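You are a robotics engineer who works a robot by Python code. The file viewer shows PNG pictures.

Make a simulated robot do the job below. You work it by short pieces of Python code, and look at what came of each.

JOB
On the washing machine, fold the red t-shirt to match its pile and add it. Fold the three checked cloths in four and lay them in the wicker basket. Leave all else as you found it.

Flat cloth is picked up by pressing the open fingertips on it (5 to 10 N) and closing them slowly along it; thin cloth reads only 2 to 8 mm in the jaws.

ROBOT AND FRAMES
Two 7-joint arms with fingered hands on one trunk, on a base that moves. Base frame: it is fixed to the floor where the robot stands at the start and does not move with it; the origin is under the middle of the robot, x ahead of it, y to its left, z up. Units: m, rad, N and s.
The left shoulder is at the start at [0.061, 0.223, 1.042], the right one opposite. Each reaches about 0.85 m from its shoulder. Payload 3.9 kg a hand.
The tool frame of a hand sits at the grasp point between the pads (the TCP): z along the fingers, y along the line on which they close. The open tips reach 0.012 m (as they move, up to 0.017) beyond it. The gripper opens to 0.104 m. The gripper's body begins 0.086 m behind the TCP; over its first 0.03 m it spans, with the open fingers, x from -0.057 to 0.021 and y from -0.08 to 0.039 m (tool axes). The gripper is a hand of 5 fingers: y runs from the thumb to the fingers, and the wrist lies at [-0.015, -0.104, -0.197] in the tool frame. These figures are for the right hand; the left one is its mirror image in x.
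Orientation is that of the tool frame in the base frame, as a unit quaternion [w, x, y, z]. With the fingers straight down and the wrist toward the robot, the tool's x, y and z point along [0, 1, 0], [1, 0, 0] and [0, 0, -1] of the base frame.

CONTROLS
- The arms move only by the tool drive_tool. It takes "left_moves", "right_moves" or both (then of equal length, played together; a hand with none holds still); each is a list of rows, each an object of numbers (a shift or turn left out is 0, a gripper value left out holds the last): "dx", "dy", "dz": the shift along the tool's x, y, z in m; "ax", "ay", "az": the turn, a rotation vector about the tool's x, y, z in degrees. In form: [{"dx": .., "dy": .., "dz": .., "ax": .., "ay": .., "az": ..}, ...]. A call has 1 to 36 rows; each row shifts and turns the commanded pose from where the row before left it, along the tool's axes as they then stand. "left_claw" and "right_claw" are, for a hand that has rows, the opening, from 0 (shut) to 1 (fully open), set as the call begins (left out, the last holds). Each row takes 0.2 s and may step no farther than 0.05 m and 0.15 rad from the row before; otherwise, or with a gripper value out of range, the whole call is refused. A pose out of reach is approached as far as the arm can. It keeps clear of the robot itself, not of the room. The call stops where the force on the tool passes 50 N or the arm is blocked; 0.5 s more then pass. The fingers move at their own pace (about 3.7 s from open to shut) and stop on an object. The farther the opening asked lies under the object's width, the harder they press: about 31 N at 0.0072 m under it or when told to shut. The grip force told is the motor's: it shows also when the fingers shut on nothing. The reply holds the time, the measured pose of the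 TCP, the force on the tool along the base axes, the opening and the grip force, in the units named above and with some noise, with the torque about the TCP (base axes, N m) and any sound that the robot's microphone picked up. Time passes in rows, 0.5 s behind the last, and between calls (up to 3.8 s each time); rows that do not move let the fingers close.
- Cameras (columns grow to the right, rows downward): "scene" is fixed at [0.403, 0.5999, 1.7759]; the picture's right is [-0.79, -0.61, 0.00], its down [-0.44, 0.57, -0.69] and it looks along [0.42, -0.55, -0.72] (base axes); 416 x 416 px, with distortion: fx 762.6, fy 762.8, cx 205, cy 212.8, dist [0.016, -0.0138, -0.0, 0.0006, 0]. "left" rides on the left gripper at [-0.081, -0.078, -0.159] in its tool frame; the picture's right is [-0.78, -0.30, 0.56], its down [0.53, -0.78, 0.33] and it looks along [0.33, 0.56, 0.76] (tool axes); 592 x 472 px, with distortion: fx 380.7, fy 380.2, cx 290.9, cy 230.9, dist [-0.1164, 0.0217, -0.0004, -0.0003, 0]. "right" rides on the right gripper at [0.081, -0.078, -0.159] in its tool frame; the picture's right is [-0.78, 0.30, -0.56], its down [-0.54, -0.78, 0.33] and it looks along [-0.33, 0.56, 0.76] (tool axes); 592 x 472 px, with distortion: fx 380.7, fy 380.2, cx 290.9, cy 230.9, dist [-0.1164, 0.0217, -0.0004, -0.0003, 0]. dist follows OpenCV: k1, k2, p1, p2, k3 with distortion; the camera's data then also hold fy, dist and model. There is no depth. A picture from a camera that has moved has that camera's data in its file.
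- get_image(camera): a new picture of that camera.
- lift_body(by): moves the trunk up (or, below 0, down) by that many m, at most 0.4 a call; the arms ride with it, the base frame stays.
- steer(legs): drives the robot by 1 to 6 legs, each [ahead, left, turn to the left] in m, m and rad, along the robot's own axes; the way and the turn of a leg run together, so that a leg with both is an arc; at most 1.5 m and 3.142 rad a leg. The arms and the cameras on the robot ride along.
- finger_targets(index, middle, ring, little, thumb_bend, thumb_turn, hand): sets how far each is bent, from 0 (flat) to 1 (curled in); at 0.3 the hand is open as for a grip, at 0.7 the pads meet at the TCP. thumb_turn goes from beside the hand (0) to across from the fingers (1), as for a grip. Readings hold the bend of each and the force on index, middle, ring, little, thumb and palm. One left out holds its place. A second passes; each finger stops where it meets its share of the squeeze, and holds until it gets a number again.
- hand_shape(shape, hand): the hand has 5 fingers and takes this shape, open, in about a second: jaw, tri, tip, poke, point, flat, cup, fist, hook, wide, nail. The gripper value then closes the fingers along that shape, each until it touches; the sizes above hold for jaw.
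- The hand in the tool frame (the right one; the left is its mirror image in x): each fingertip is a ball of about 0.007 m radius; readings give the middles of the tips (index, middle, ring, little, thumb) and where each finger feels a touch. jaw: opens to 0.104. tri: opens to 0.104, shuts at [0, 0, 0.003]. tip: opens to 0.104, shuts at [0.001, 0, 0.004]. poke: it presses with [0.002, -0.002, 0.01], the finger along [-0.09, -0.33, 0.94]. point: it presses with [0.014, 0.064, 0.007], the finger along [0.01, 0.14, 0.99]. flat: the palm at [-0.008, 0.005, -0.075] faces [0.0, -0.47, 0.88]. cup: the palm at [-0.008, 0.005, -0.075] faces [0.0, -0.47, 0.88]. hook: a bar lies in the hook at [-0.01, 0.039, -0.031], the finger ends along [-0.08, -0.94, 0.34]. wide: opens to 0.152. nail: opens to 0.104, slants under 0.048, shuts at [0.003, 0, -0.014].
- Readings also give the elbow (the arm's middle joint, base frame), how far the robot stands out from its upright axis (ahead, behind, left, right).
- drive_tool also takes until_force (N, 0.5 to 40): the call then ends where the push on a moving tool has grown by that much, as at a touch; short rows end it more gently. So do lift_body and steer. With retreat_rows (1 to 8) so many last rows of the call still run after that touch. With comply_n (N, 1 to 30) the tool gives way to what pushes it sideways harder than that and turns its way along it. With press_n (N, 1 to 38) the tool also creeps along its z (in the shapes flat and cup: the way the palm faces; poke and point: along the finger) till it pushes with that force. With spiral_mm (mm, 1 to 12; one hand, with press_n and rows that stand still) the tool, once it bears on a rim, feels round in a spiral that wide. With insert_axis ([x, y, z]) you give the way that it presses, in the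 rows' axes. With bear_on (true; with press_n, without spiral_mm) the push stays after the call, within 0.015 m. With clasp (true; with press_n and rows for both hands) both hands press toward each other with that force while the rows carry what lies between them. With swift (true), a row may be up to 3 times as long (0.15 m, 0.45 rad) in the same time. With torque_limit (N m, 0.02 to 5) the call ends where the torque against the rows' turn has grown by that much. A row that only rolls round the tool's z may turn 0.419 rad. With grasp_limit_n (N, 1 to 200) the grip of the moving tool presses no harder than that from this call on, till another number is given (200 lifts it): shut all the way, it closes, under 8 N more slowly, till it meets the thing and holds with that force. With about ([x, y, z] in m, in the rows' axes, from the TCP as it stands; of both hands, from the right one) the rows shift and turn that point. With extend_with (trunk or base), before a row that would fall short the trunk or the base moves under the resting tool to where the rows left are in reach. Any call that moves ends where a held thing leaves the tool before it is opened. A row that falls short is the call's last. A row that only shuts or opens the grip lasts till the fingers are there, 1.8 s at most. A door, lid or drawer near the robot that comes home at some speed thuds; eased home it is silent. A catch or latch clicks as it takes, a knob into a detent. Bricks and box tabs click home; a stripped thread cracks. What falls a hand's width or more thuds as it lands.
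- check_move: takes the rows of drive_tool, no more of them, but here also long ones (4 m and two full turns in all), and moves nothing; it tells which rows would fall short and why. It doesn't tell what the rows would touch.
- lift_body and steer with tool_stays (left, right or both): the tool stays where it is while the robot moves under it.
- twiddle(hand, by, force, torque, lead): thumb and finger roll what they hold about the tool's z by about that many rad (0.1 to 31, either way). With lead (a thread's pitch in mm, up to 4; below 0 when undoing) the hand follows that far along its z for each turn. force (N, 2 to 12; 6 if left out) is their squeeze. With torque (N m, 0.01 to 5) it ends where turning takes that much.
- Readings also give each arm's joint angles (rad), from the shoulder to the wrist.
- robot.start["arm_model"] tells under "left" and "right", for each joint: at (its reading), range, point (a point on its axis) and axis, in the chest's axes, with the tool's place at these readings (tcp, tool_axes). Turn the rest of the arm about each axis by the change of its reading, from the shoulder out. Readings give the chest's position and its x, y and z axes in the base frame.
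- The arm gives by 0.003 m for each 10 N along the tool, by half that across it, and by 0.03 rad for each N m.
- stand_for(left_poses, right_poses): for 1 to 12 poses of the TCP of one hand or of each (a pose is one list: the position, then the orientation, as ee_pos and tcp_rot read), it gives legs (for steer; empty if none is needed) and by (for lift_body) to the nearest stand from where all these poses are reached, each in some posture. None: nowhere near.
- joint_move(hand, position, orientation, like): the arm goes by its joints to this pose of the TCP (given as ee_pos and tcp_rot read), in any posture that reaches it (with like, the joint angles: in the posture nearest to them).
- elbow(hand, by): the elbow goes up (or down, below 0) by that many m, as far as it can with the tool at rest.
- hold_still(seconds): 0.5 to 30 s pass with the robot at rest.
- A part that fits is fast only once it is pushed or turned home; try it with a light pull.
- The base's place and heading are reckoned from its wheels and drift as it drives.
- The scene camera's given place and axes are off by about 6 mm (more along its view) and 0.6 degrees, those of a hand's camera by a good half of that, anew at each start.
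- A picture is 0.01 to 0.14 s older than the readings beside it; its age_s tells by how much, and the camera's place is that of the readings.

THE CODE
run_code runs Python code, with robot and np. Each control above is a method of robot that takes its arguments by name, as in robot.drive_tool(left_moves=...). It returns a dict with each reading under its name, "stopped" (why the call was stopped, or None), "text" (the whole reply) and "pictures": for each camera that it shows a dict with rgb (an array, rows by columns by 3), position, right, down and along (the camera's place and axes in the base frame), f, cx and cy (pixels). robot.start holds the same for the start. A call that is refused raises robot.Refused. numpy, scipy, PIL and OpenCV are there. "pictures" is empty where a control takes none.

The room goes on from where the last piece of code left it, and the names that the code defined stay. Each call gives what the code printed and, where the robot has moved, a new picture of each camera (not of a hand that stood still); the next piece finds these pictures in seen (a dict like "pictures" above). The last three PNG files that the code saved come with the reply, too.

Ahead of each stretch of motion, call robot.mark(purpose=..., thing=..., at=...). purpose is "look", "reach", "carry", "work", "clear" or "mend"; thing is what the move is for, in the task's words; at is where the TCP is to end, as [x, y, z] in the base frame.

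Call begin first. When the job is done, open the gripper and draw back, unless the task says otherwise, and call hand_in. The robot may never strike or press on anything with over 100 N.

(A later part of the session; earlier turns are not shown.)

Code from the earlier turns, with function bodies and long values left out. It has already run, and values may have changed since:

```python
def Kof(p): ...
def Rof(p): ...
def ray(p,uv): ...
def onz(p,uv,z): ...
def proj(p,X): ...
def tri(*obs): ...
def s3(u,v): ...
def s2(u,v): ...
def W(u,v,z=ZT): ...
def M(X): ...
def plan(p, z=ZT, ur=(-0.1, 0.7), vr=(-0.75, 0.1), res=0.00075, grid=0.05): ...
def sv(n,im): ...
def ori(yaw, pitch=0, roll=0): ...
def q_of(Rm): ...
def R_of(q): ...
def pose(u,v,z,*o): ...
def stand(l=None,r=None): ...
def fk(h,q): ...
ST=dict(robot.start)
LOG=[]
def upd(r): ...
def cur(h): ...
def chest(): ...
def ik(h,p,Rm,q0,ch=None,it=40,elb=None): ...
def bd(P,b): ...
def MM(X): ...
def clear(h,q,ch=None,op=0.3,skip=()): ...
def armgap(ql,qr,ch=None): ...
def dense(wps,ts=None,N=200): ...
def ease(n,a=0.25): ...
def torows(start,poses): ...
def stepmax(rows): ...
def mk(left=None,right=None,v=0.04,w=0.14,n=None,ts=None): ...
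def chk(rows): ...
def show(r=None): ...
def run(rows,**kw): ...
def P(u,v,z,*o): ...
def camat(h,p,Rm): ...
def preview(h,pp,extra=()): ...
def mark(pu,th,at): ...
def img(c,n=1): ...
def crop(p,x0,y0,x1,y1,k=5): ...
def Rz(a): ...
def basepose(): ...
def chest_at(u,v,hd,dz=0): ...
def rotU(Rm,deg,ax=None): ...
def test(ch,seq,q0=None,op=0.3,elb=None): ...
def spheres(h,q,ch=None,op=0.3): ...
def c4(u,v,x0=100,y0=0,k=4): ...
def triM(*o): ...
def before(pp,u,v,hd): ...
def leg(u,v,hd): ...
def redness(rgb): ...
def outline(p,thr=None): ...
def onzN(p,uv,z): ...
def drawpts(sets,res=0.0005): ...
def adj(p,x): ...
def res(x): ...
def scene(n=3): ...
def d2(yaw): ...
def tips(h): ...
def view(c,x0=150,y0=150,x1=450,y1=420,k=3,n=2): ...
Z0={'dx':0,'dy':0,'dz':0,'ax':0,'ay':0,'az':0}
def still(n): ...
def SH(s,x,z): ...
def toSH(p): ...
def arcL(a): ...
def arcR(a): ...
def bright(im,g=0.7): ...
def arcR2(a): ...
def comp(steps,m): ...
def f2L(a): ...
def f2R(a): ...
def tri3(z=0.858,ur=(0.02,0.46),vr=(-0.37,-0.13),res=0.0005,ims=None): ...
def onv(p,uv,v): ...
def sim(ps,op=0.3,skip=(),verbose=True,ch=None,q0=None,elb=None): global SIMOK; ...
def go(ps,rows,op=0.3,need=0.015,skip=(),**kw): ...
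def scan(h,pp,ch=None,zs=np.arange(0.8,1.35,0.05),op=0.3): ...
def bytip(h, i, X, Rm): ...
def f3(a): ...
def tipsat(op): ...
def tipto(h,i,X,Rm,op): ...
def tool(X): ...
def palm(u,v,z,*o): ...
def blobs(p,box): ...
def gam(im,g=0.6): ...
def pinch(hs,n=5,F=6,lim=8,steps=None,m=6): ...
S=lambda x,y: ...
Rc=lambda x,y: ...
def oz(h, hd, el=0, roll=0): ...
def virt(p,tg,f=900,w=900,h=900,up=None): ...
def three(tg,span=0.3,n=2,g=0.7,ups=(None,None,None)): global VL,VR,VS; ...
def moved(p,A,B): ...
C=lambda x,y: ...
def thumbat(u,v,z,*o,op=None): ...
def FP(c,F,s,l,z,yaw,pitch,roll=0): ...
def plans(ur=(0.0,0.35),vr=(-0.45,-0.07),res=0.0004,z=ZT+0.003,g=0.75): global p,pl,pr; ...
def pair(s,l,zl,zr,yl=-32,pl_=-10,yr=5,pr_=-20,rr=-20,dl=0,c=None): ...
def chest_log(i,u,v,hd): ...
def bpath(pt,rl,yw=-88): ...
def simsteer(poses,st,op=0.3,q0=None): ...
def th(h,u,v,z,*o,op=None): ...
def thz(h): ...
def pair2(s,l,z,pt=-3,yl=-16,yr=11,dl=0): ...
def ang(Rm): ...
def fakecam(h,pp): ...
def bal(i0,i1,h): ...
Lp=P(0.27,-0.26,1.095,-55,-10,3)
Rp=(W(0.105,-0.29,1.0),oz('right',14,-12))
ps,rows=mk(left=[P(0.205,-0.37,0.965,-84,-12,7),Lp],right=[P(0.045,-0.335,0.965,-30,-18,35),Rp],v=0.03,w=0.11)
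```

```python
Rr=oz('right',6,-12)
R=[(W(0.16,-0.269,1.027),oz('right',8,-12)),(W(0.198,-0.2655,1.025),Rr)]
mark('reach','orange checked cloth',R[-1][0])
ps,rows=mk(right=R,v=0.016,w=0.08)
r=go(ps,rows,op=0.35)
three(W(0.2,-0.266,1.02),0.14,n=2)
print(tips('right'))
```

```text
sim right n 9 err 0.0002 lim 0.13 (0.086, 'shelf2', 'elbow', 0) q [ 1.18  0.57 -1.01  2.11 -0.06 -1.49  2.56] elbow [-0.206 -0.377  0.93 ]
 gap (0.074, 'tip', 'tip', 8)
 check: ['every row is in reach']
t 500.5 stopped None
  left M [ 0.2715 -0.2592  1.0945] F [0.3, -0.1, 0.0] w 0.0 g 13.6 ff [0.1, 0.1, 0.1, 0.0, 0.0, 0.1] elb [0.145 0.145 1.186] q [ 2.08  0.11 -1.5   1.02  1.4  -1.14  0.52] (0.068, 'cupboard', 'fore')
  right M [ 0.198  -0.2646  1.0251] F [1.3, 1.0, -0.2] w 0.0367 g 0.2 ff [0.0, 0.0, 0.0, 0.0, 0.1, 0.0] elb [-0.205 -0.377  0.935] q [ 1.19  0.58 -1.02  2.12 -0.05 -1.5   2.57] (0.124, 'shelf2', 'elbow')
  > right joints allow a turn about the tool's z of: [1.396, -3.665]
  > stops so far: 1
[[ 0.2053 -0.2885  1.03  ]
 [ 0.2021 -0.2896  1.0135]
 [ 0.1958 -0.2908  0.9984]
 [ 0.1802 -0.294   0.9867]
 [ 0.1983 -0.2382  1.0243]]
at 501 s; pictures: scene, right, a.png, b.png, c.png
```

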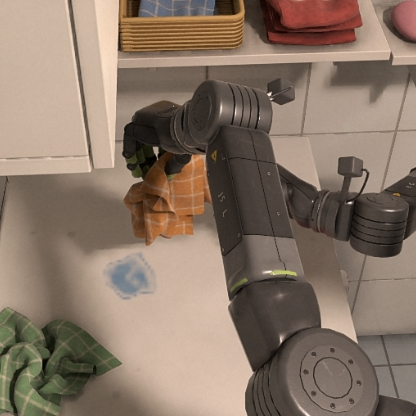

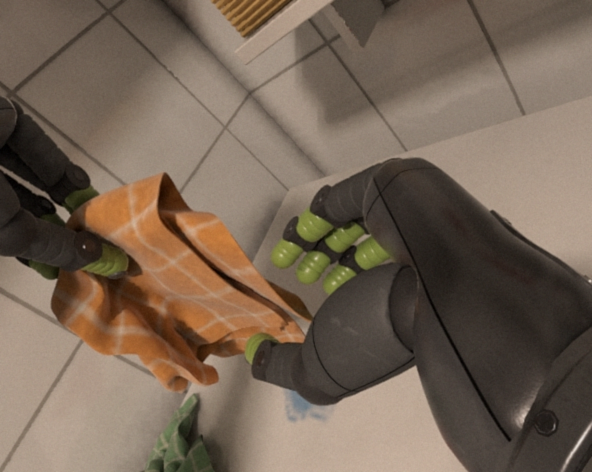

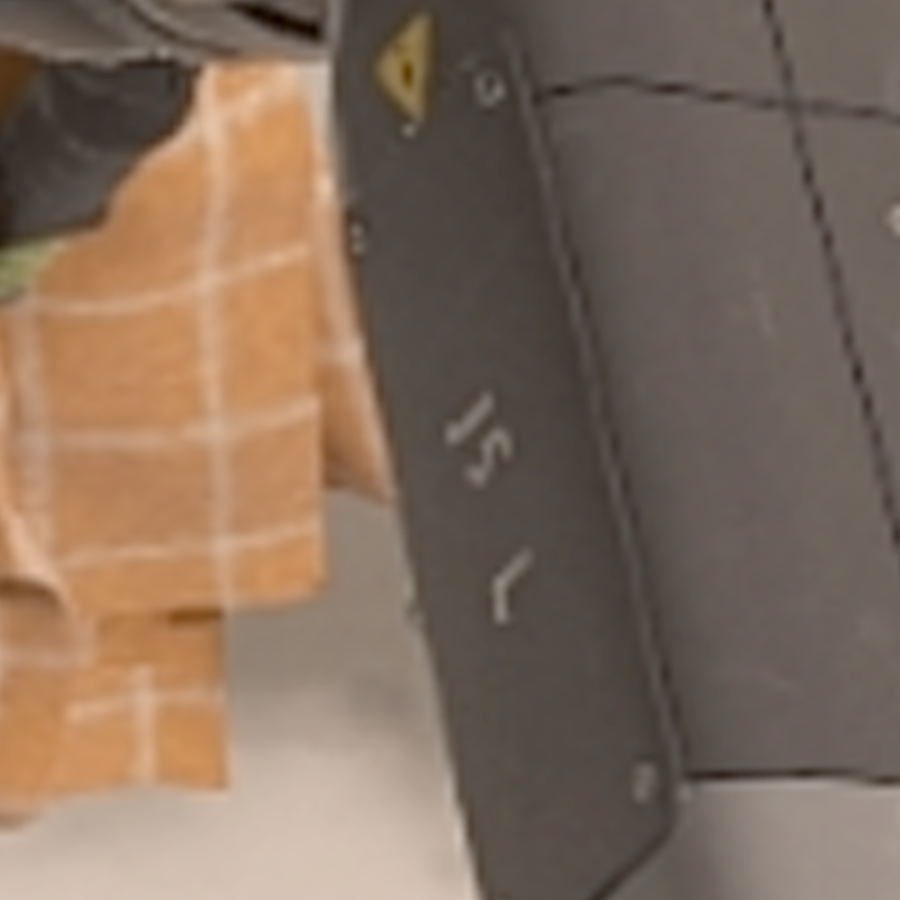

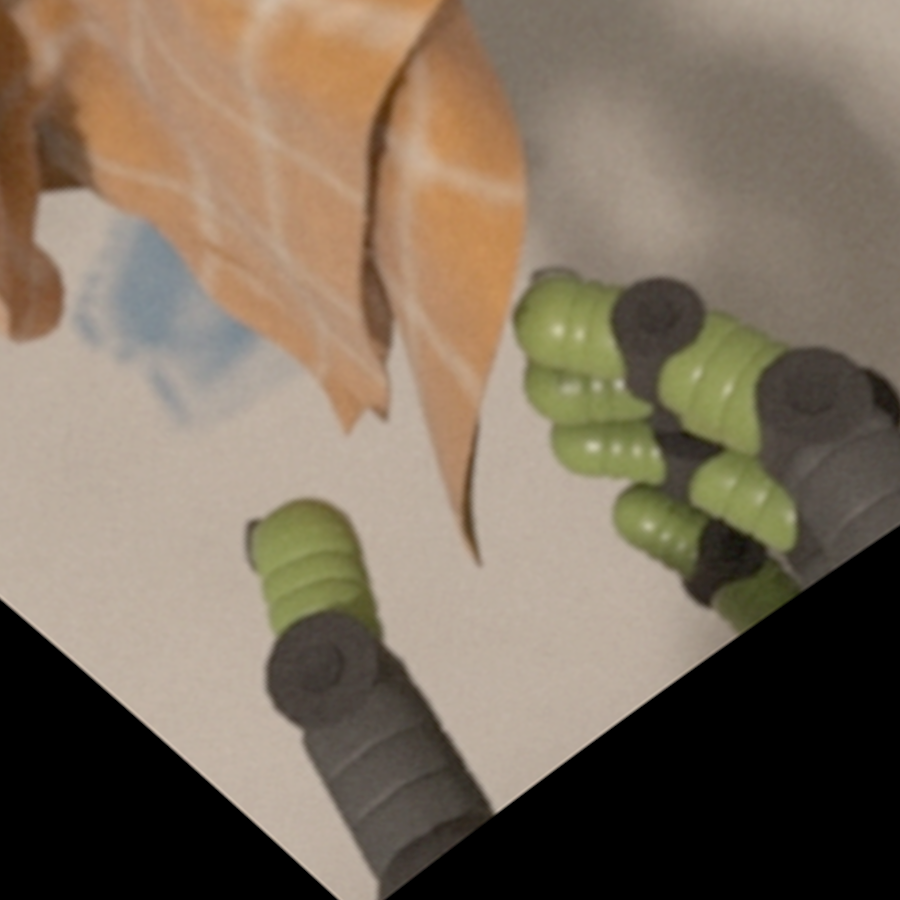

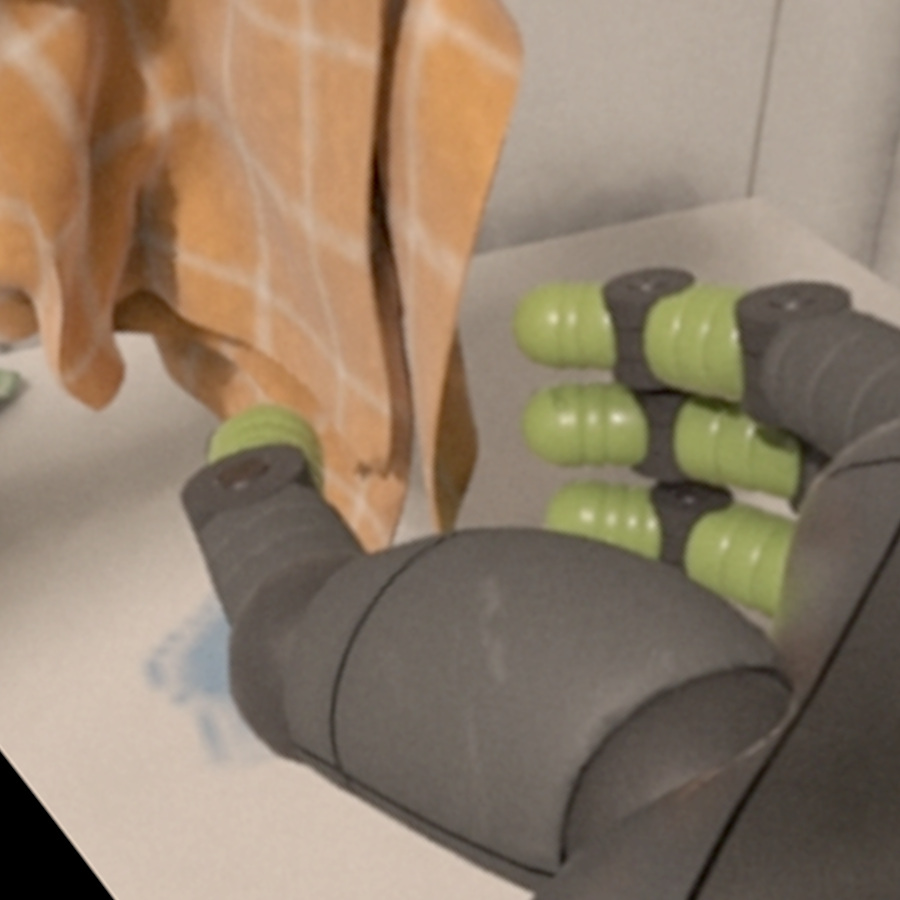

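```python
rows={'right':[dict(Z0,dz=0.0015),dict(Z0,dz=0.0015)]+still(6)}
r=run(rows,right_claw=0,grasp_limit_n=14);show(r);print(ST['right_fingertips'])
three(W(0.2,-0.266,1.02),0.14,n=1)
```

```text
t 502.6 stopped None
  left M [ 0.2715 -0.2592  1.0944] F [0.0, -0.3, -0.1] w 0.0 g 14.3 ff [0.0, 0.0, 0.0, 0.0, 0.0, 0.1] elb [0.145 0.144 1.186] q [ 2.08  0.11 -1.5   1.02  1.4  -1.14  0.52] (0.068, 'cupboard', 'fore')
  right M [ 0.2008 -0.2646  1.0243] F [1.4, 1.0, -0.1] w 0.0 g 10.5 ff [0.0, 0.0, 0.0, 0.0, 0.2, 0.1] elb [-0.203 -0.376  0.934] q [ 1.19  0.57 -1.02  2.11 -0.06 -1.5   2.57] (0.126, 'shelf2', 'elbow')
  > right joints allow a turn about the tool's z of: [1.396, -3.665]
  > stops so far: 1
[[0.0068, 0.0031, 0.004], [-0.0108, 0.0029, 0.0056], [-0.0283, -0.0002, 0.0009], [-0.0427, 0.0009, -0.0119], [-0.001, -0.0104, 0.0037]]
at 503 s; pictures: scene, right, a.png, b.png, c.png
```

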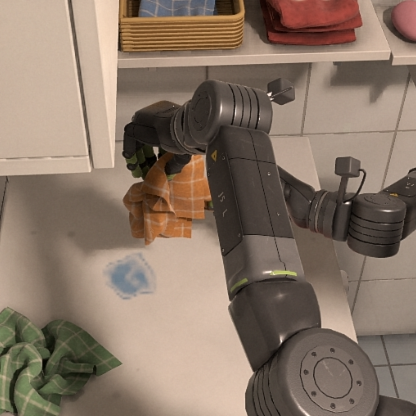

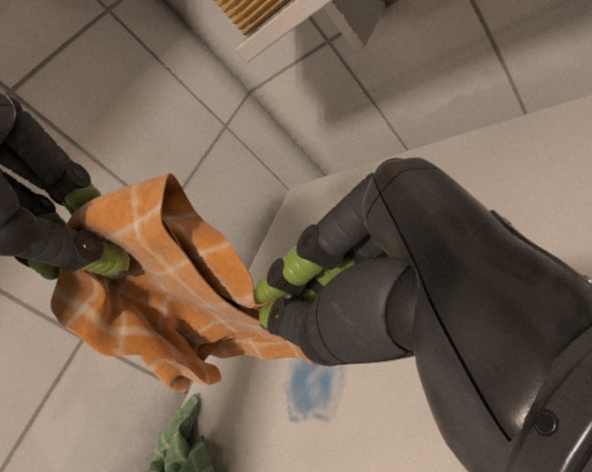

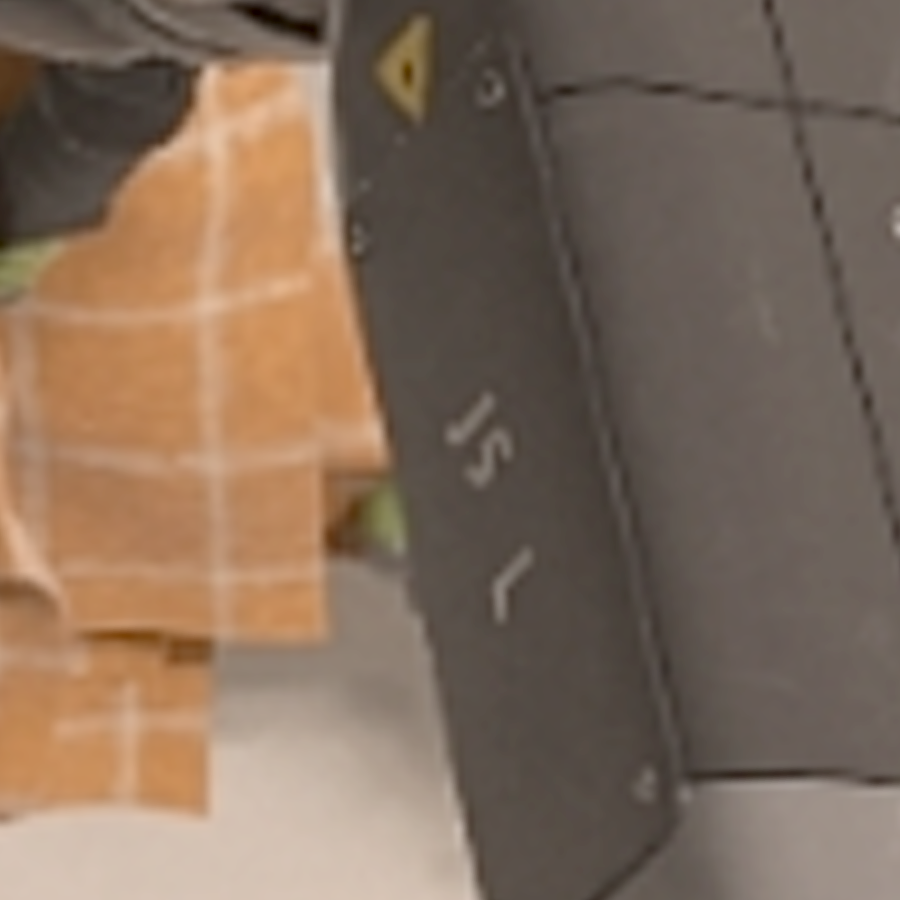

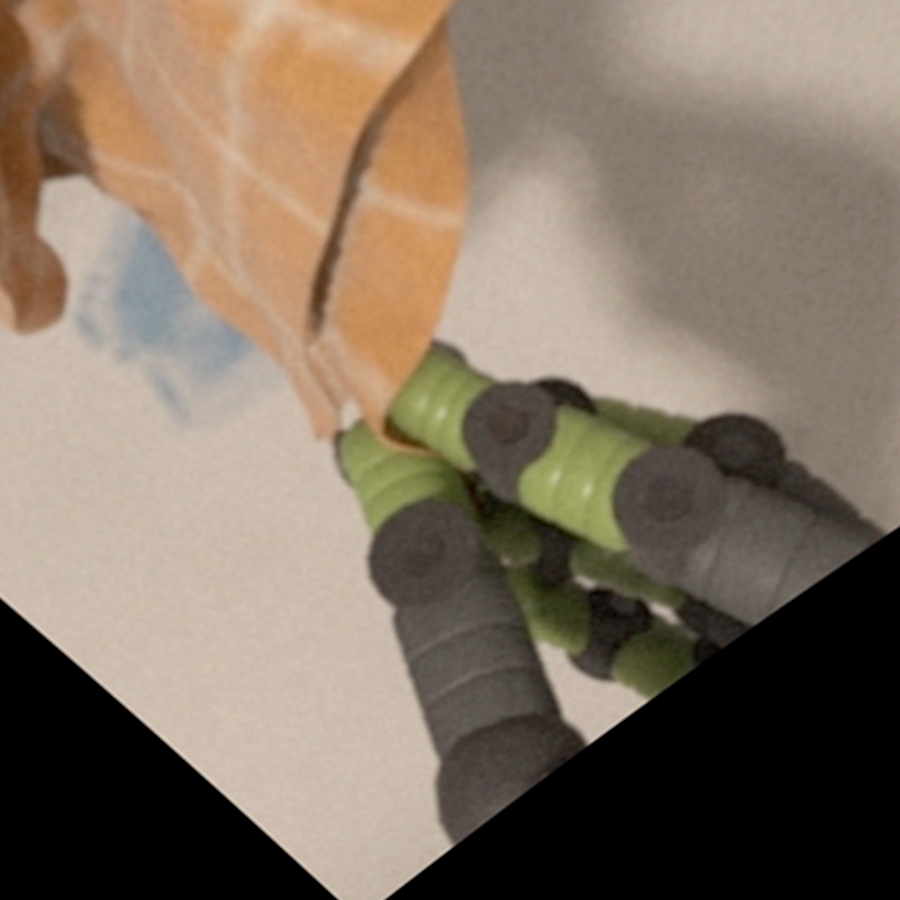

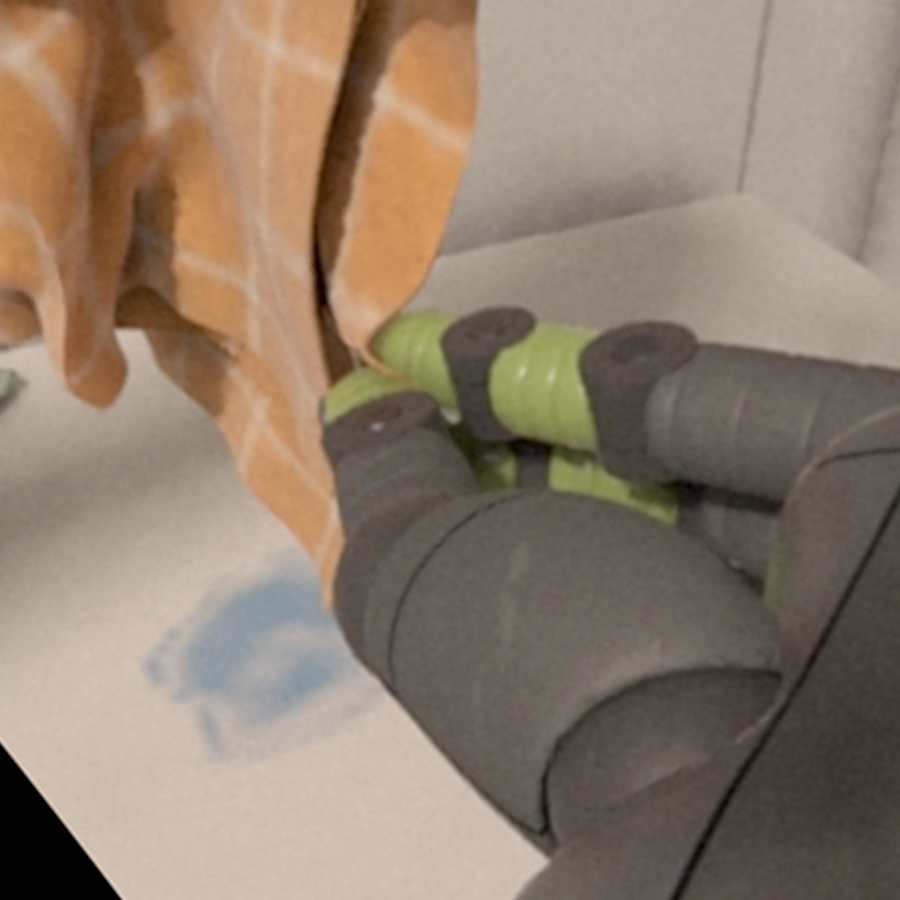

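```python
L1=P(0.245,-0.175,1.105,-50,-10,3); R1=(W(0.19,-0.26,1.115),oz('right',0,-25,45))
print(ang(R1[1]))
ps,rows=mk(left=[P(0.262,-0.215,1.115,-52,-10,3),L1],right=[(W(0.196,-0.262,1.065),oz('right',3,-18,22)),R1],v=0.02,w=0.1)
print([round(float(np.linalg.norm(a[0]-b[0])),3) for a,b in zip(ps['left'],ps['right'])])
qs=sim(ps,0.0);chk(rows)
R2=P(0.17,-0.29,1.225,-10,-45)
for hd,el in[(-70,-30),(-50,-30),(-90,-30),(-30,-30),(-60,0),(-60,-50)]:
    Lq=(W(0.16,-0.2,1.0),oz('left',hd,el));print(hd,el,ang(Lq[1]))
    test(chest(),[{'left':Lq,'right':R2}],q0=qs)
```

```text
[-67. -40.  57.]
[0.1, 0.099, 0.098, 0.096, 0.094, 0.092, 0.093, 0.095, 0.099, 0.102]
 sim left n 10 err 0.0002 lim 0.51 (0.066, 'cupboard', 'flange', 1) q [ 2.15  0.36 -1.52  1.45  1.35 -1.25  0.79] elbow [0.165 0.225 1.201]
 sim right n 10 err 0.0001 lim 0.36 (0.07, 'shelf2', 'elbow', 9) q [ 1.54  0.71 -1.17  2.15  0.06 -1.35  1.96] elbow [-0.216 -0.413  1.028]
 gap (0.042, 'cam', 'cam', 9)
 check: ['every row is in reach']
-70 -30 [ 20.   0. -60.]
 l e0.000 (0.134, 'sink', 'elbow') q[ 1.8  0.2 -1.6  2.   0.5 -1.8  2.9] el[0.18 0.18 1.09] | r e0.000 (0.062, 'shelf2', 'elbow') q[ 2.1  0.8 -1.2  1.9  0.9 -1.   0.9] el[-0.26 -0.42  1.15] | (0.088, 'cam', 'cam')
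-50 -30 [ 40.  -0. -60.]
 l e0.047 (0.137, 'machine', 'knuck') q[ 1.8  0.  -1.5  1.8  0.5 -2.   3. ] el[0.15 0.11 1.08] | r e0.000 (0.062, 'shelf2', 'elbow') q[ 2.1  0.8 -1.2  1.9  0.9 -1.   0.9] el[-0.26 -0.42  1.15] | (0.076, 'cam', 'cam')
-90 -30 [  0.   0. -60.]
 l e0.000 (0.112, 'sink', 'elbow') q[ 1.7  0.5 -1.5  2.1  0.5 -1.3  2.6] el[0.2  0.25 1.06] | r e0.000 (0.062, 'shelf2', 'elbow') q[ 2.1  0.8 -1.2  1.9  0.9 -1.   0.9] el[-0.26 -0.42  1.15] | (0.114, 'cam', 'cam')
-30 -30 [ 60.   0. -60.]
 l e0.154 (0.13, 'machine', 'knuck') q[ 1.8 -0.2 -1.5  1.6  0.6 -2.   3. ] el[0.11 0.05 1.08] | r e0.000 (0.062, 'shelf2', 'elbow') q[ 2.1  0.8 -1.2  1.9  0.9 -1.   0.9] el[-0.26 -0.42  1.15] | (0.068, 'cam', 'flange')
-60 0 [ 30.   0. -90.]
 l e0.000 (-0.003, 'sink', 'elbow') q[ 1.3  0.2 -1.5  2.  -0.4 -1.9  3. ] el[0.15 0.16 0.95] | r e0.000 (0.062, 'shelf2', 'elbow') q[ 2.1  0.8 -1.2  1.9  0.9 -1.   0.9] el[-0.26 -0.42  1.15] | (0.165, 'cam', 'cam')
-60 -50 [ 30.  -0. -40.]
 l e0.000 (0.17, 'machine', 'knuck') q[ 2.   0.1 -1.6  1.7  0.9 -1.9  2.8] el[0.15 0.13 1.15] | r e0.000 (0.062, 'shelf2', 'elbow') q[ 2.1  0.8 -1.2  1.9  0.9 -1.   0.9] el[-0.26 -0.42  1.15] | (0.054, 'cam', 'thumbbase')
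at 503 s; pictures: scene
```

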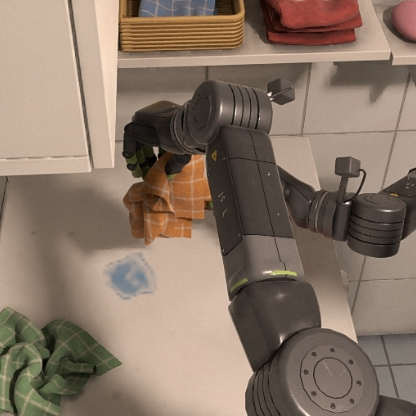

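```python
mark('mend','orange checked cloth',R2[0])
r=go(ps,rows,op=0.0)
if r is not None and not r['stopped']:
    L2=(W(0.185,-0.085,1.06),oz('left',-97,-42))
    print(ang(L2[1]))
    ps,rows=mk(left=[P(0.246,-0.170,1.112,-50,-10,3),P(0.235,-0.13,1.12,-40,-10,-10),L2],right=[(W(0.189,-0.262,1.118),R1[1]),P(0.18,-0.275,1.16,-42,-48,30),R2],v=0.025,w=0.1,ts=[0,0.22,0.55,1])
    qs=sim(ps,0.4);chk(rows)
```

```text
sim left n 10 err 0.0002 lim 0.51 (0.066, 'cupboard', 'flange', 1) q [ 2.15  0.36 -1.52  1.45  1.35 -1.25  0.79] elbow [0.165 0.225 1.201]
 sim right n 10 err 0.0001 lim 0.36 (0.07, 'shelf2', 'elbow', 9) q [ 1.54  0.71 -1.17  2.15  0.06 -1.35  1.96] elbow [-0.216 -0.413  1.028]
 gap (0.042, 'cam', 'cam', 9)
 check: ['every row is in reach']
t 505.8 stopped None
  left M [ 0.2448 -0.1753  1.1047] F [0.6, -0.7, 0.2] w 0.0 g 13.9 ff [0.1, 0.0, 0.0, 0.0, 0.1, 0.1] elb [0.166 0.227 1.2  ] q [ 2.14  0.36 -1.5   1.46  1.34 -1.27  0.8 ] (0.09, 'cupboard', 'palm')
  right M [ 0.1898 -0.2599  1.1145] F [1.3, 1.6, -0.5] w 0.0 g 14.4 ff [0.0, 0.1, 0.1, 0.0, 0.0, 0.0] elb [-0.216 -0.411  1.027] q [ 1.53  0.71 -1.16  2.16  0.06 -1.35  1.95] (0.071, 'shelf2', 'elbow')
  > left joints allow a turn about the tool's z of: [1.571, -1.745]
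  > right joints allow a turn about the tool's z of: [1.396, -6.109]
  > stops so far: 1
[ -7.   0. -48.]
 sim left n 26 err 0.0001 lim 0.31 (0.079, 'cupboard', 'palm', 10) q [ 1.93  0.84 -1.4   2.2   1.02 -1.21  2.17] elbow [0.18  0.37  1.122]
 sim right n 26 err 0.0002 lim 0.36 (0.058, 'shelf2', 'elbow', 13) q [ 2.02  0.83 -1.21  1.87  0.92 -1.03  0.9 ] elbow [-0.26  -0.421  1.145]
 gap (0.042, 'cam', 'cam', 0)
 check: ['every row is in reach']
at 506 s; pictures: scene, right, left
```

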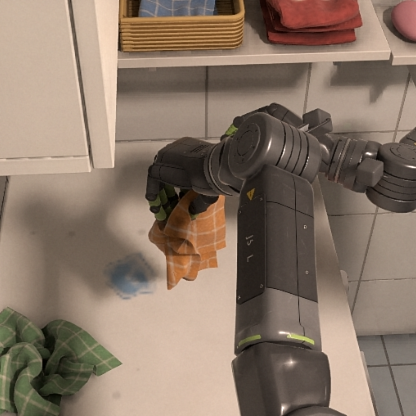

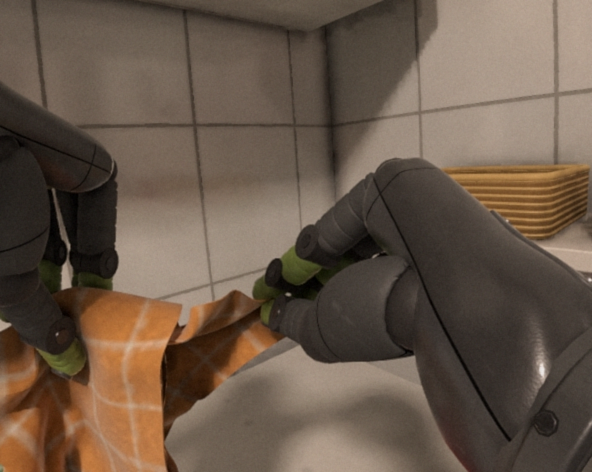

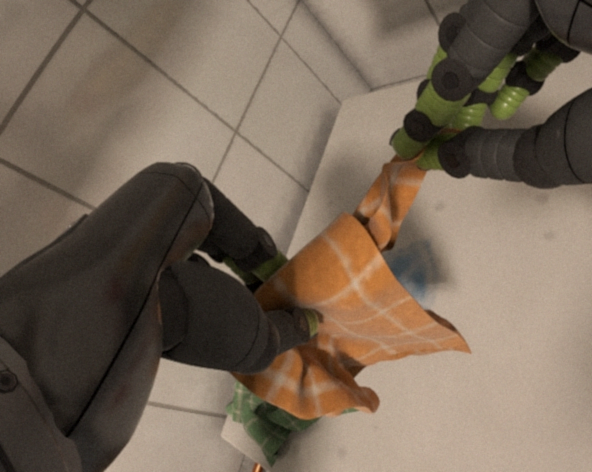

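```python
r=go(ps,rows,op=0.4,left_claw=0.38)
for i in range(8): robot.get_image(camera='scene')
three(W(0.18,-0.28,1.04),0.45,n=1)
```

```text
sim left n 26 err 0.0001 lim 0.31 (0.079, 'cupboard', 'palm', 10) q [ 1.93  0.84 -1.4   2.2   1.02 -1.21  2.17] elbow [0.18  0.37  1.122]
 sim right n 26 err 0.0002 lim 0.36 (0.058, 'shelf2', 'elbow', 13) q [ 2.02  0.83 -1.21  1.87  0.92 -1.03  0.9 ] elbow [-0.26  -0.421  1.145]
 gap (0.042, 'cam', 'cam', 0)
 check: ['every row is in reach']
t 517.0 stopped None
  left M [ 0.1849 -0.085   1.0603] F [0.4, -0.3, -0.4] w 0.0391 g 0.1 ff [0.1, 0.0, 0.1, 0.0, 0.0, 0.0] elb [0.179 0.37  1.125] q [ 1.95  0.84 -1.41  2.2   1.03 -1.21  2.17] (0.173, 'sink', 'elbow')
  right M [ 0.1707 -0.2891  1.2252] F [1.0, 0.9, -1.0] w 0.0 g 13.8 ff [0.0, 0.0, 0.1, 0.0, 0.0, 0.0] elb [-0.261 -0.42   1.146] q [ 2.03  0.83 -1.22  1.87  0.92 -1.03  0.9 ] (0.063, 'shelf2', 'elbow')
  > left joints allow a turn about the tool's z of: [6.283, -1.396]
  > right joints allow a turn about the tool's z of: [2.443, -3.316]
  > stops so far: 1
at 519 s; pictures: scene, right, left, a.png, b.png, c.png
```

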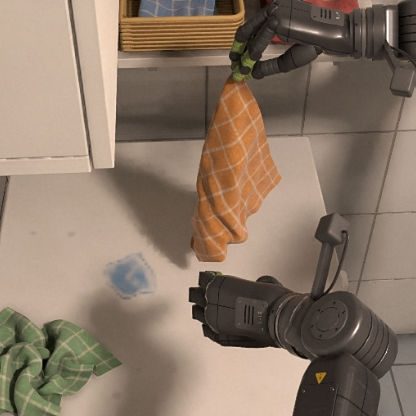

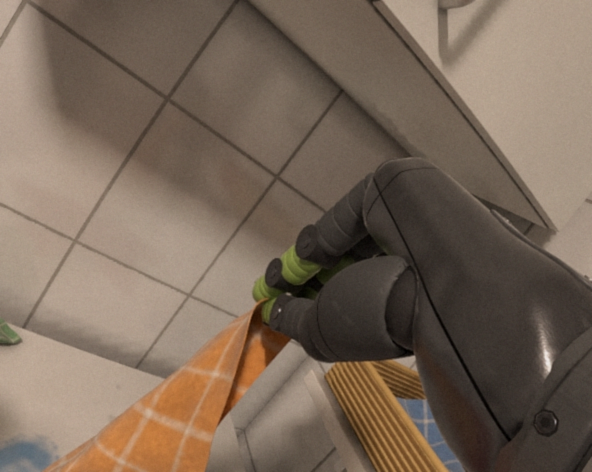

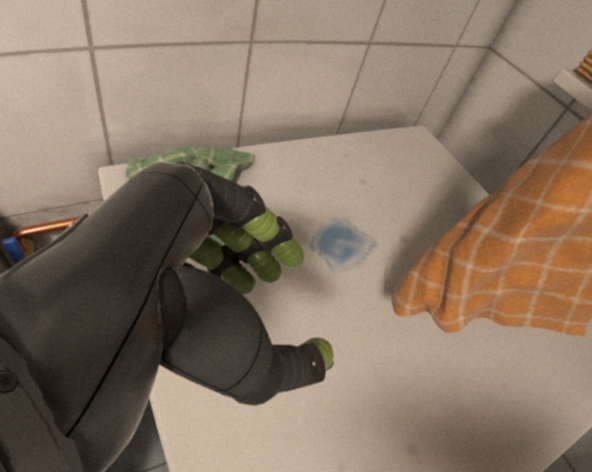

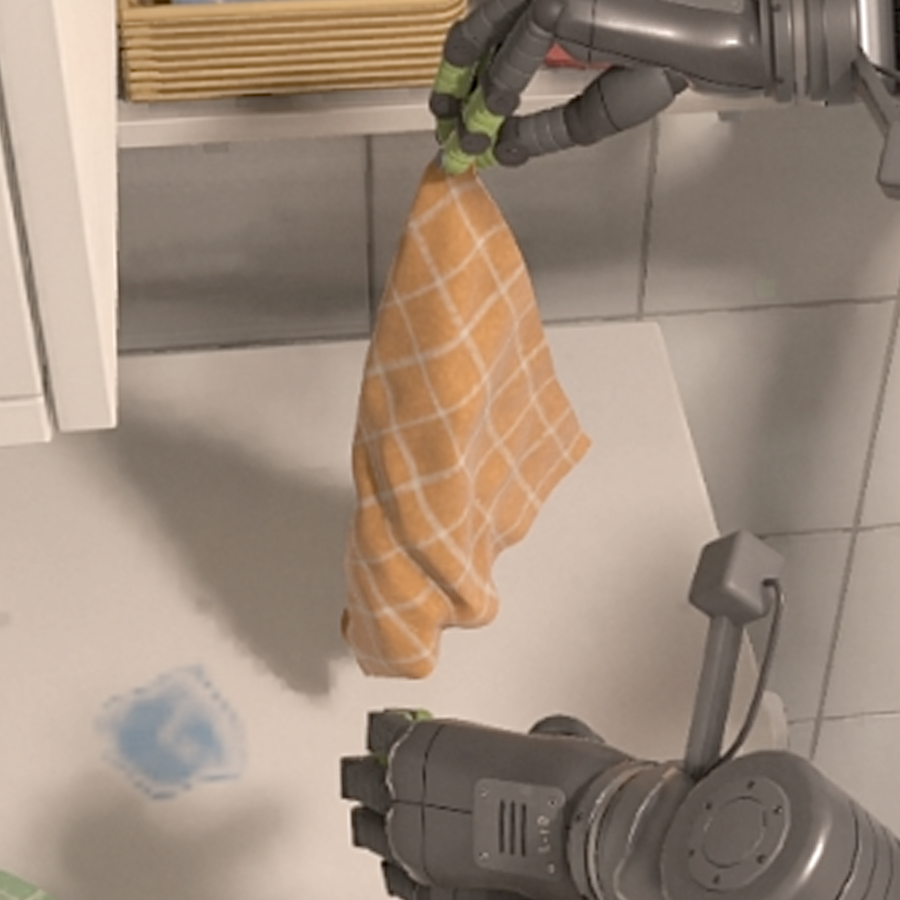

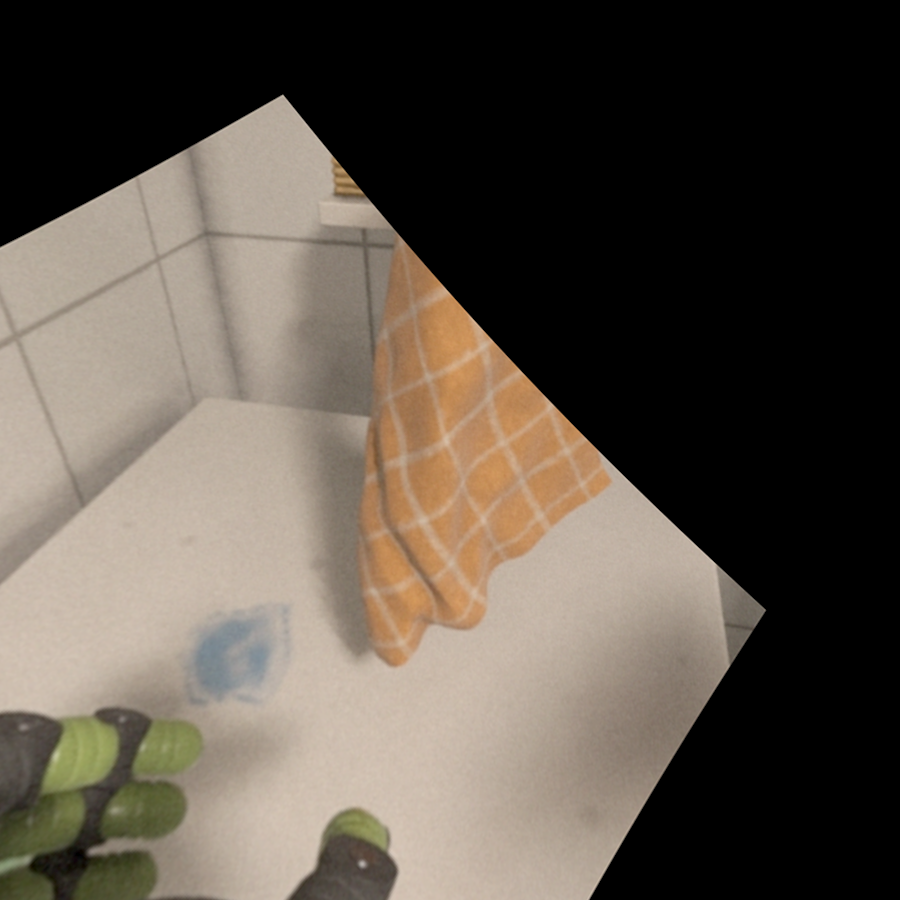

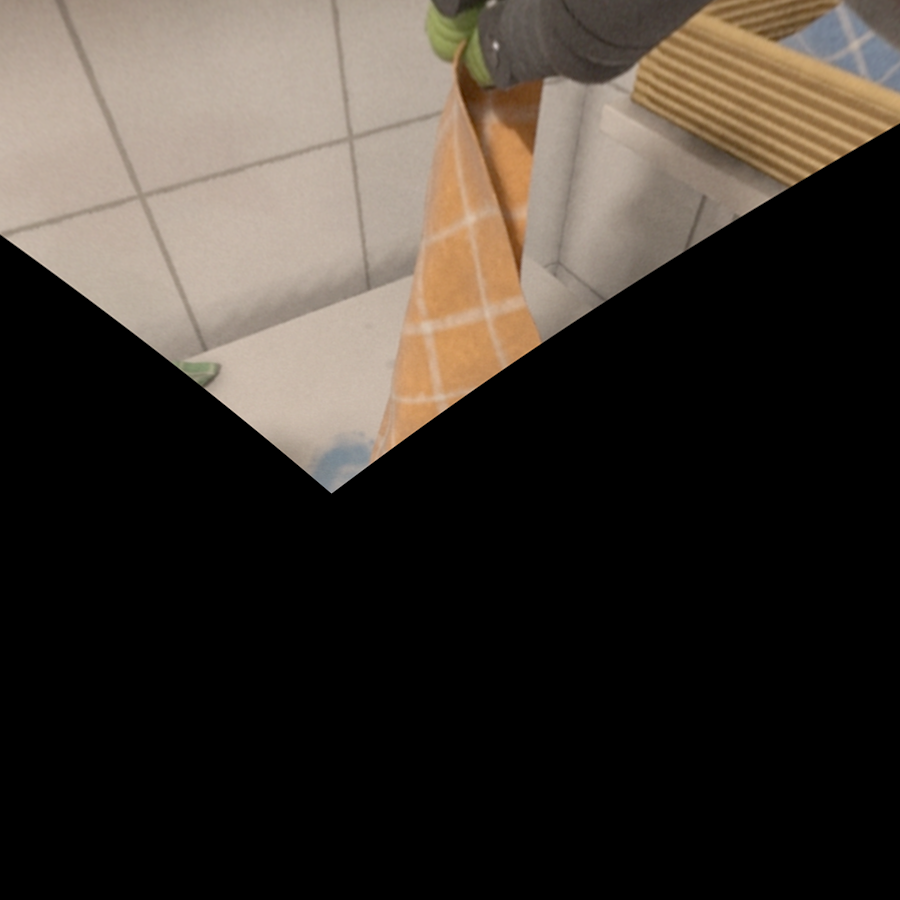

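```python
three(W(0.16,-0.29,1.02),0.36,n=2)
qs={h:ST[h+'_joint angles'] for h in('left','right')}
for o in[(-75,0,45),(-90,0,45),(-90,-20,45),(-105,0,45),(-90,0,25),(-90,-30,30),(-100,-20,60),(-75,-30,40)]:
    for pos in[(0.2,-0.27,1.21)]:
        ps,rows=mk(right=[P(*pos,*o)],w=0.14);print(o,pos);sim(ps,0.0);chk(rows)
```

```text
(-75, 0, 45) (0.2, -0.27, 1.21)
 sim right n 12 err 0.0001 lim 0.30 (0.064, 'shelf2', 'elbow', 0) q [ 2.03  0.48 -1.12  1.58  0.98 -1.71  1.99] elbow [-0.166 -0.368  1.169]
 gap (0.139, 'cam', 'cam', 3)
 check: ['every row is in reach']
(-90, 0, 45) (0.2, -0.27, 1.21)
 sim right n 13 err 0.0001 lim 0.08 (0.064, 'shelf2', 'elbow', 0) q [ 2.04  0.36 -1.12  1.53  0.83 -1.93  2.16] elbow [-0.135 -0.341  1.175]
 gap (0.123, 'cam', 'fore', 12)
 check: ['every row is in reach']
(-90, -20, 45) (0.2, -0.27, 1.21)
 sim right n 11 err 0.0001 lim 0.04 (0.064, 'shelf2', 'elbow', 0) q [ 2.01  0.34 -1.21  1.65  0.55 -1.96  2.02] elbow [-0.128 -0.337  1.167]
 gap (0.072, 'cam', 'fore', 10)
 check: ['every row is in reach']
(-105, 0, 45) (0.2, -0.27, 1.21)
 sim right n 15 err 0.0007 lim 0.02 (0.064, 'shelf2', 'elbow', 0) q [ 2.21  0.27 -1.39  1.41  0.96 -1.99  2.43] elbow [-0.133 -0.309  1.223]
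 gap (0.087, 'cam', 'fore', 12)
 check: ['every row is in reach']
(-90, 0, 25) (0.2, -0.27, 1.21)
 sim right n 14 err 0.0002 lim 0.02 (0.065, 'shelf2', 'elbow', 0) q [ 2.21  0.22 -1.3   1.15  1.06 -1.99  1.9 ] elbow [-0.123 -0.294  1.227]
 gap (0.118, 'cam', 'cam', 4)
 check: ['every row is in reach']
(-90, -30, 30) (0.2, -0.27, 1.21)
 sim right n 11 err 0.0016 lim 0.02 (0.065, 'shelf2', 'elbow', 0) q [ 2.23  0.24 -1.51  1.48  0.73 -1.99  1.94] elbow [-0.127 -0.298  1.228]
 gap (0.038, 'cam', 'fore', 10)
 check: ['every row is in reach']
(-100, -20, 60) (0.2, -0.27, 1.21)
 sim right n 12 err 0.0041 lim 0.02 (0.064, 'shelf2', 'elbow', 0) q [ 1.95  0.34 -1.24  1.75  0.34 -1.99  2.23] elbow [-0.122 -0.34   1.146]
 gap (0.05, 'cam', 'fore', 11)
 check: ['every row is in reach']
(-75, -30, 40) (0.2, -0.27, 1.21)
 sim right n 9 err 0.0002 lim 0.24 (0.064, 'shelf2', 'elbow', 0) q [ 2.01  0.46 -1.23  1.78  0.55 -1.77  1.83] elbow [-0.155 -0.363  1.161]
 gap (0.092, 'cam', 'cam', 6)
 check: ['every row is in reach']
at 520 s; pictures: scene, a.png, b.png, c.png
```

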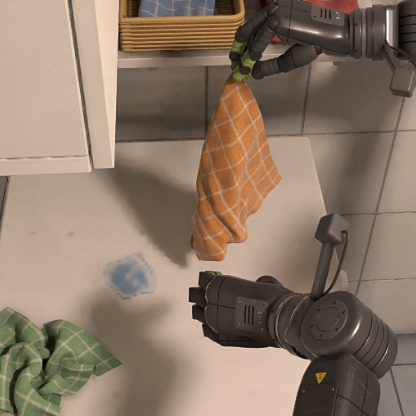

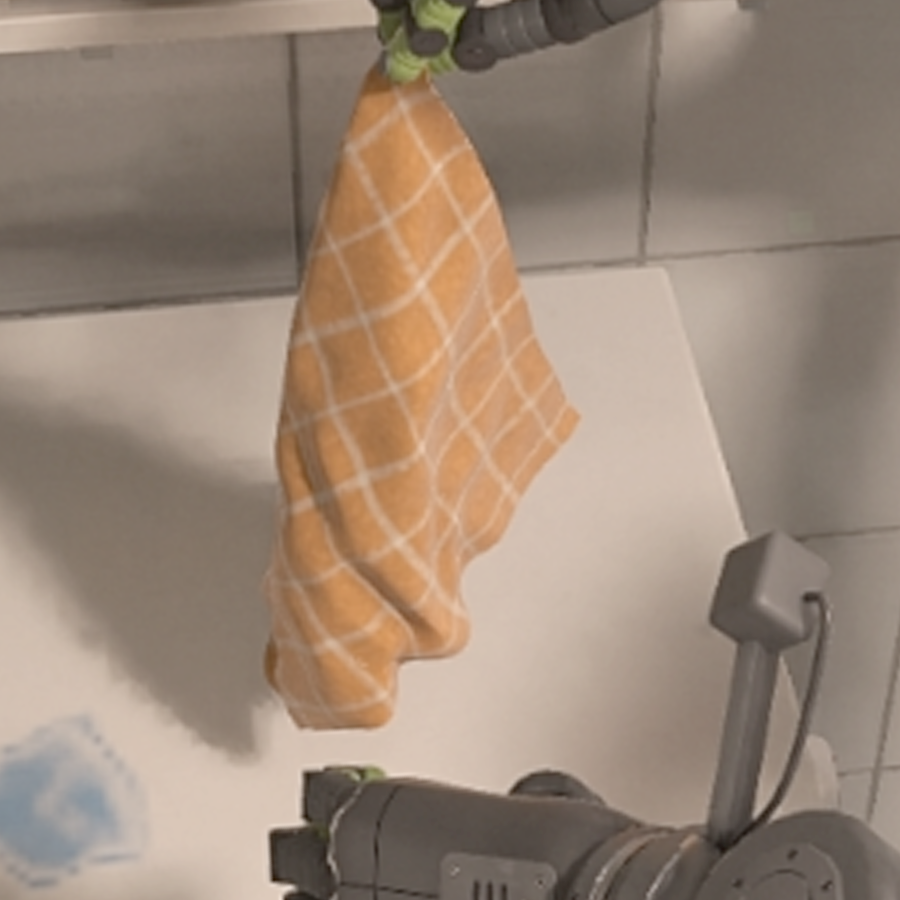

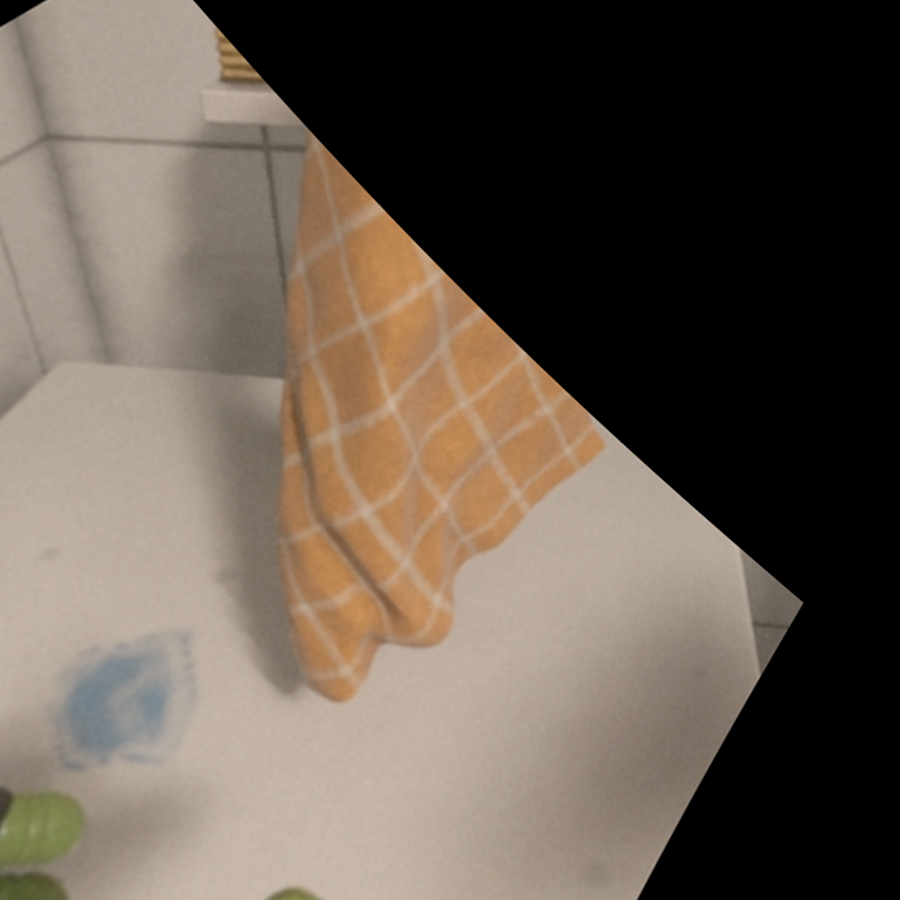

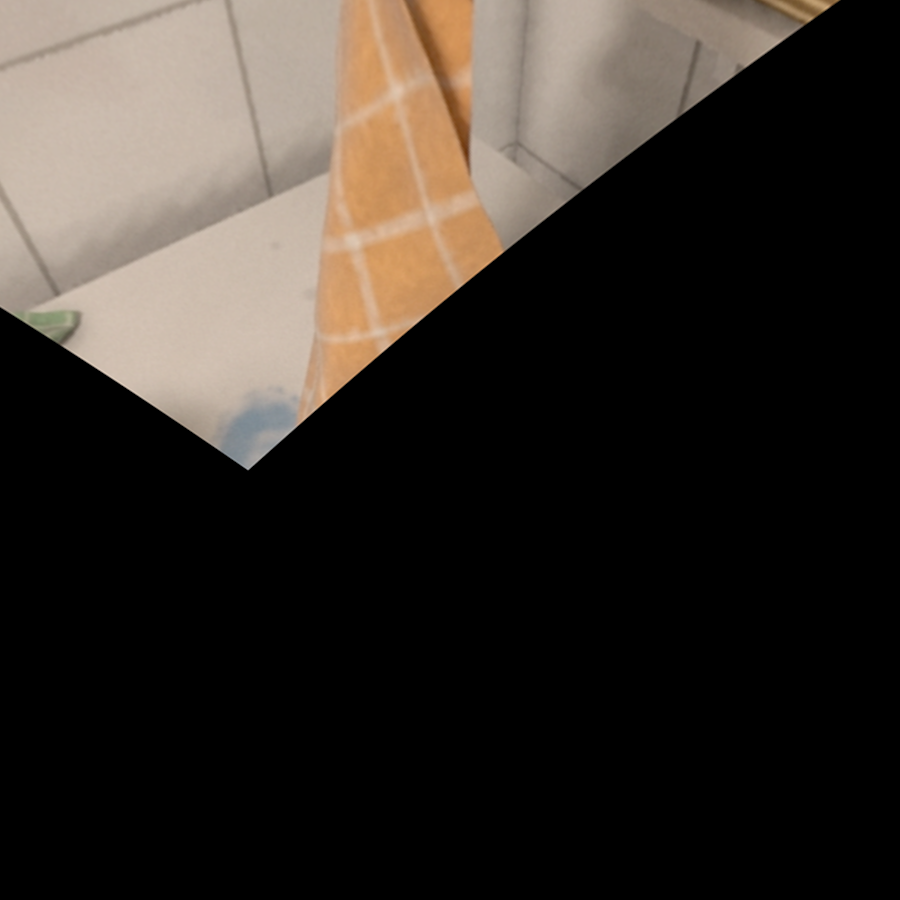

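```python
for nm,a,b in[('B',(580,416),(606,443)),('x11',(560,418),(570,452)),('x12',(530,385),(547,410)),('x21',(512,497),(518,496)),('bottom',(372,726),(343,700)),('w',(450,652),(430,644))]:
    print(nm,triM((VS,a),(VL,b)))
```

```text
B (array([ 0.1003, -0.3165,  1.0097]), [0.003, 0.003])
x11 (array([ 0.1117, -0.3157,  1.007 ]), [0.0011, 0.0011])
x12 (array([ 0.1235, -0.3196,  1.0239]), [0.0003, 0.0003])
x21 (array([ 0.1336, -0.2859,  0.9992]), [0.0038, 0.0038])
bottom (array([ 0.199 , -0.2419,  0.9142]), [0.0009, 0.0009])
w (array([ 0.164 , -0.2613,  0.9342]), [0.0014, 0.0014])
at 520 s; pictures: none, as the robot has not moved
```

```python
R3=P(0.2,-0.28,1.22,-86,-12,38)
ps,rows=mk(right=[R3],w=0.09)
r=go(ps,rows,op=0.0)
for i in range(8): robot.get_image(camera='scene')
three(W(0.2,-0.26,1.04),0.40,n=1)
```

```text
sim right n 18 err 0.0001 lim 0.09 (0.064, 'shelf2', 'elbow', 0) q [ 2.09  0.34 -1.2   1.5   0.77 -1.92  1.94] elbow [-0.136 -0.334  1.19 ]
 gap (0.116, 'cam', 'fore', 16)
 check: ['every row is in reach']
t 524.2 stopped None
  left M [ 0.1852 -0.0845  1.0602] F [0.4, -0.7, -0.4] w 0.0391 g 0.1 ff [0.0, 0.0, 0.1, 0.1, 0.0, 0.0] elb [0.179 0.37  1.126] q [ 1.95  0.84 -1.41  2.2   1.02 -1.21  2.18] (0.173, 'sink', 'elbow')
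  right M [ 0.1998 -0.2813  1.2199] F [1.0, 0.8, -0.9] w 0.0 g 14.3 ff [0.0, 0.0, 0.0, 0.0, 0.1, 0.1] elb [-0.147 -0.336  1.202] q [ 2.14  0.37 -1.26  1.5   0.83 -1.88  1.97] (0.12, 'cupboard', 'tip')
  > right joints allow a turn about the tool's z of: [1.396, -3.491]
  > stops so far: 1
at 525 s; pictures: scene, right, a.png, b.png, c.png
```

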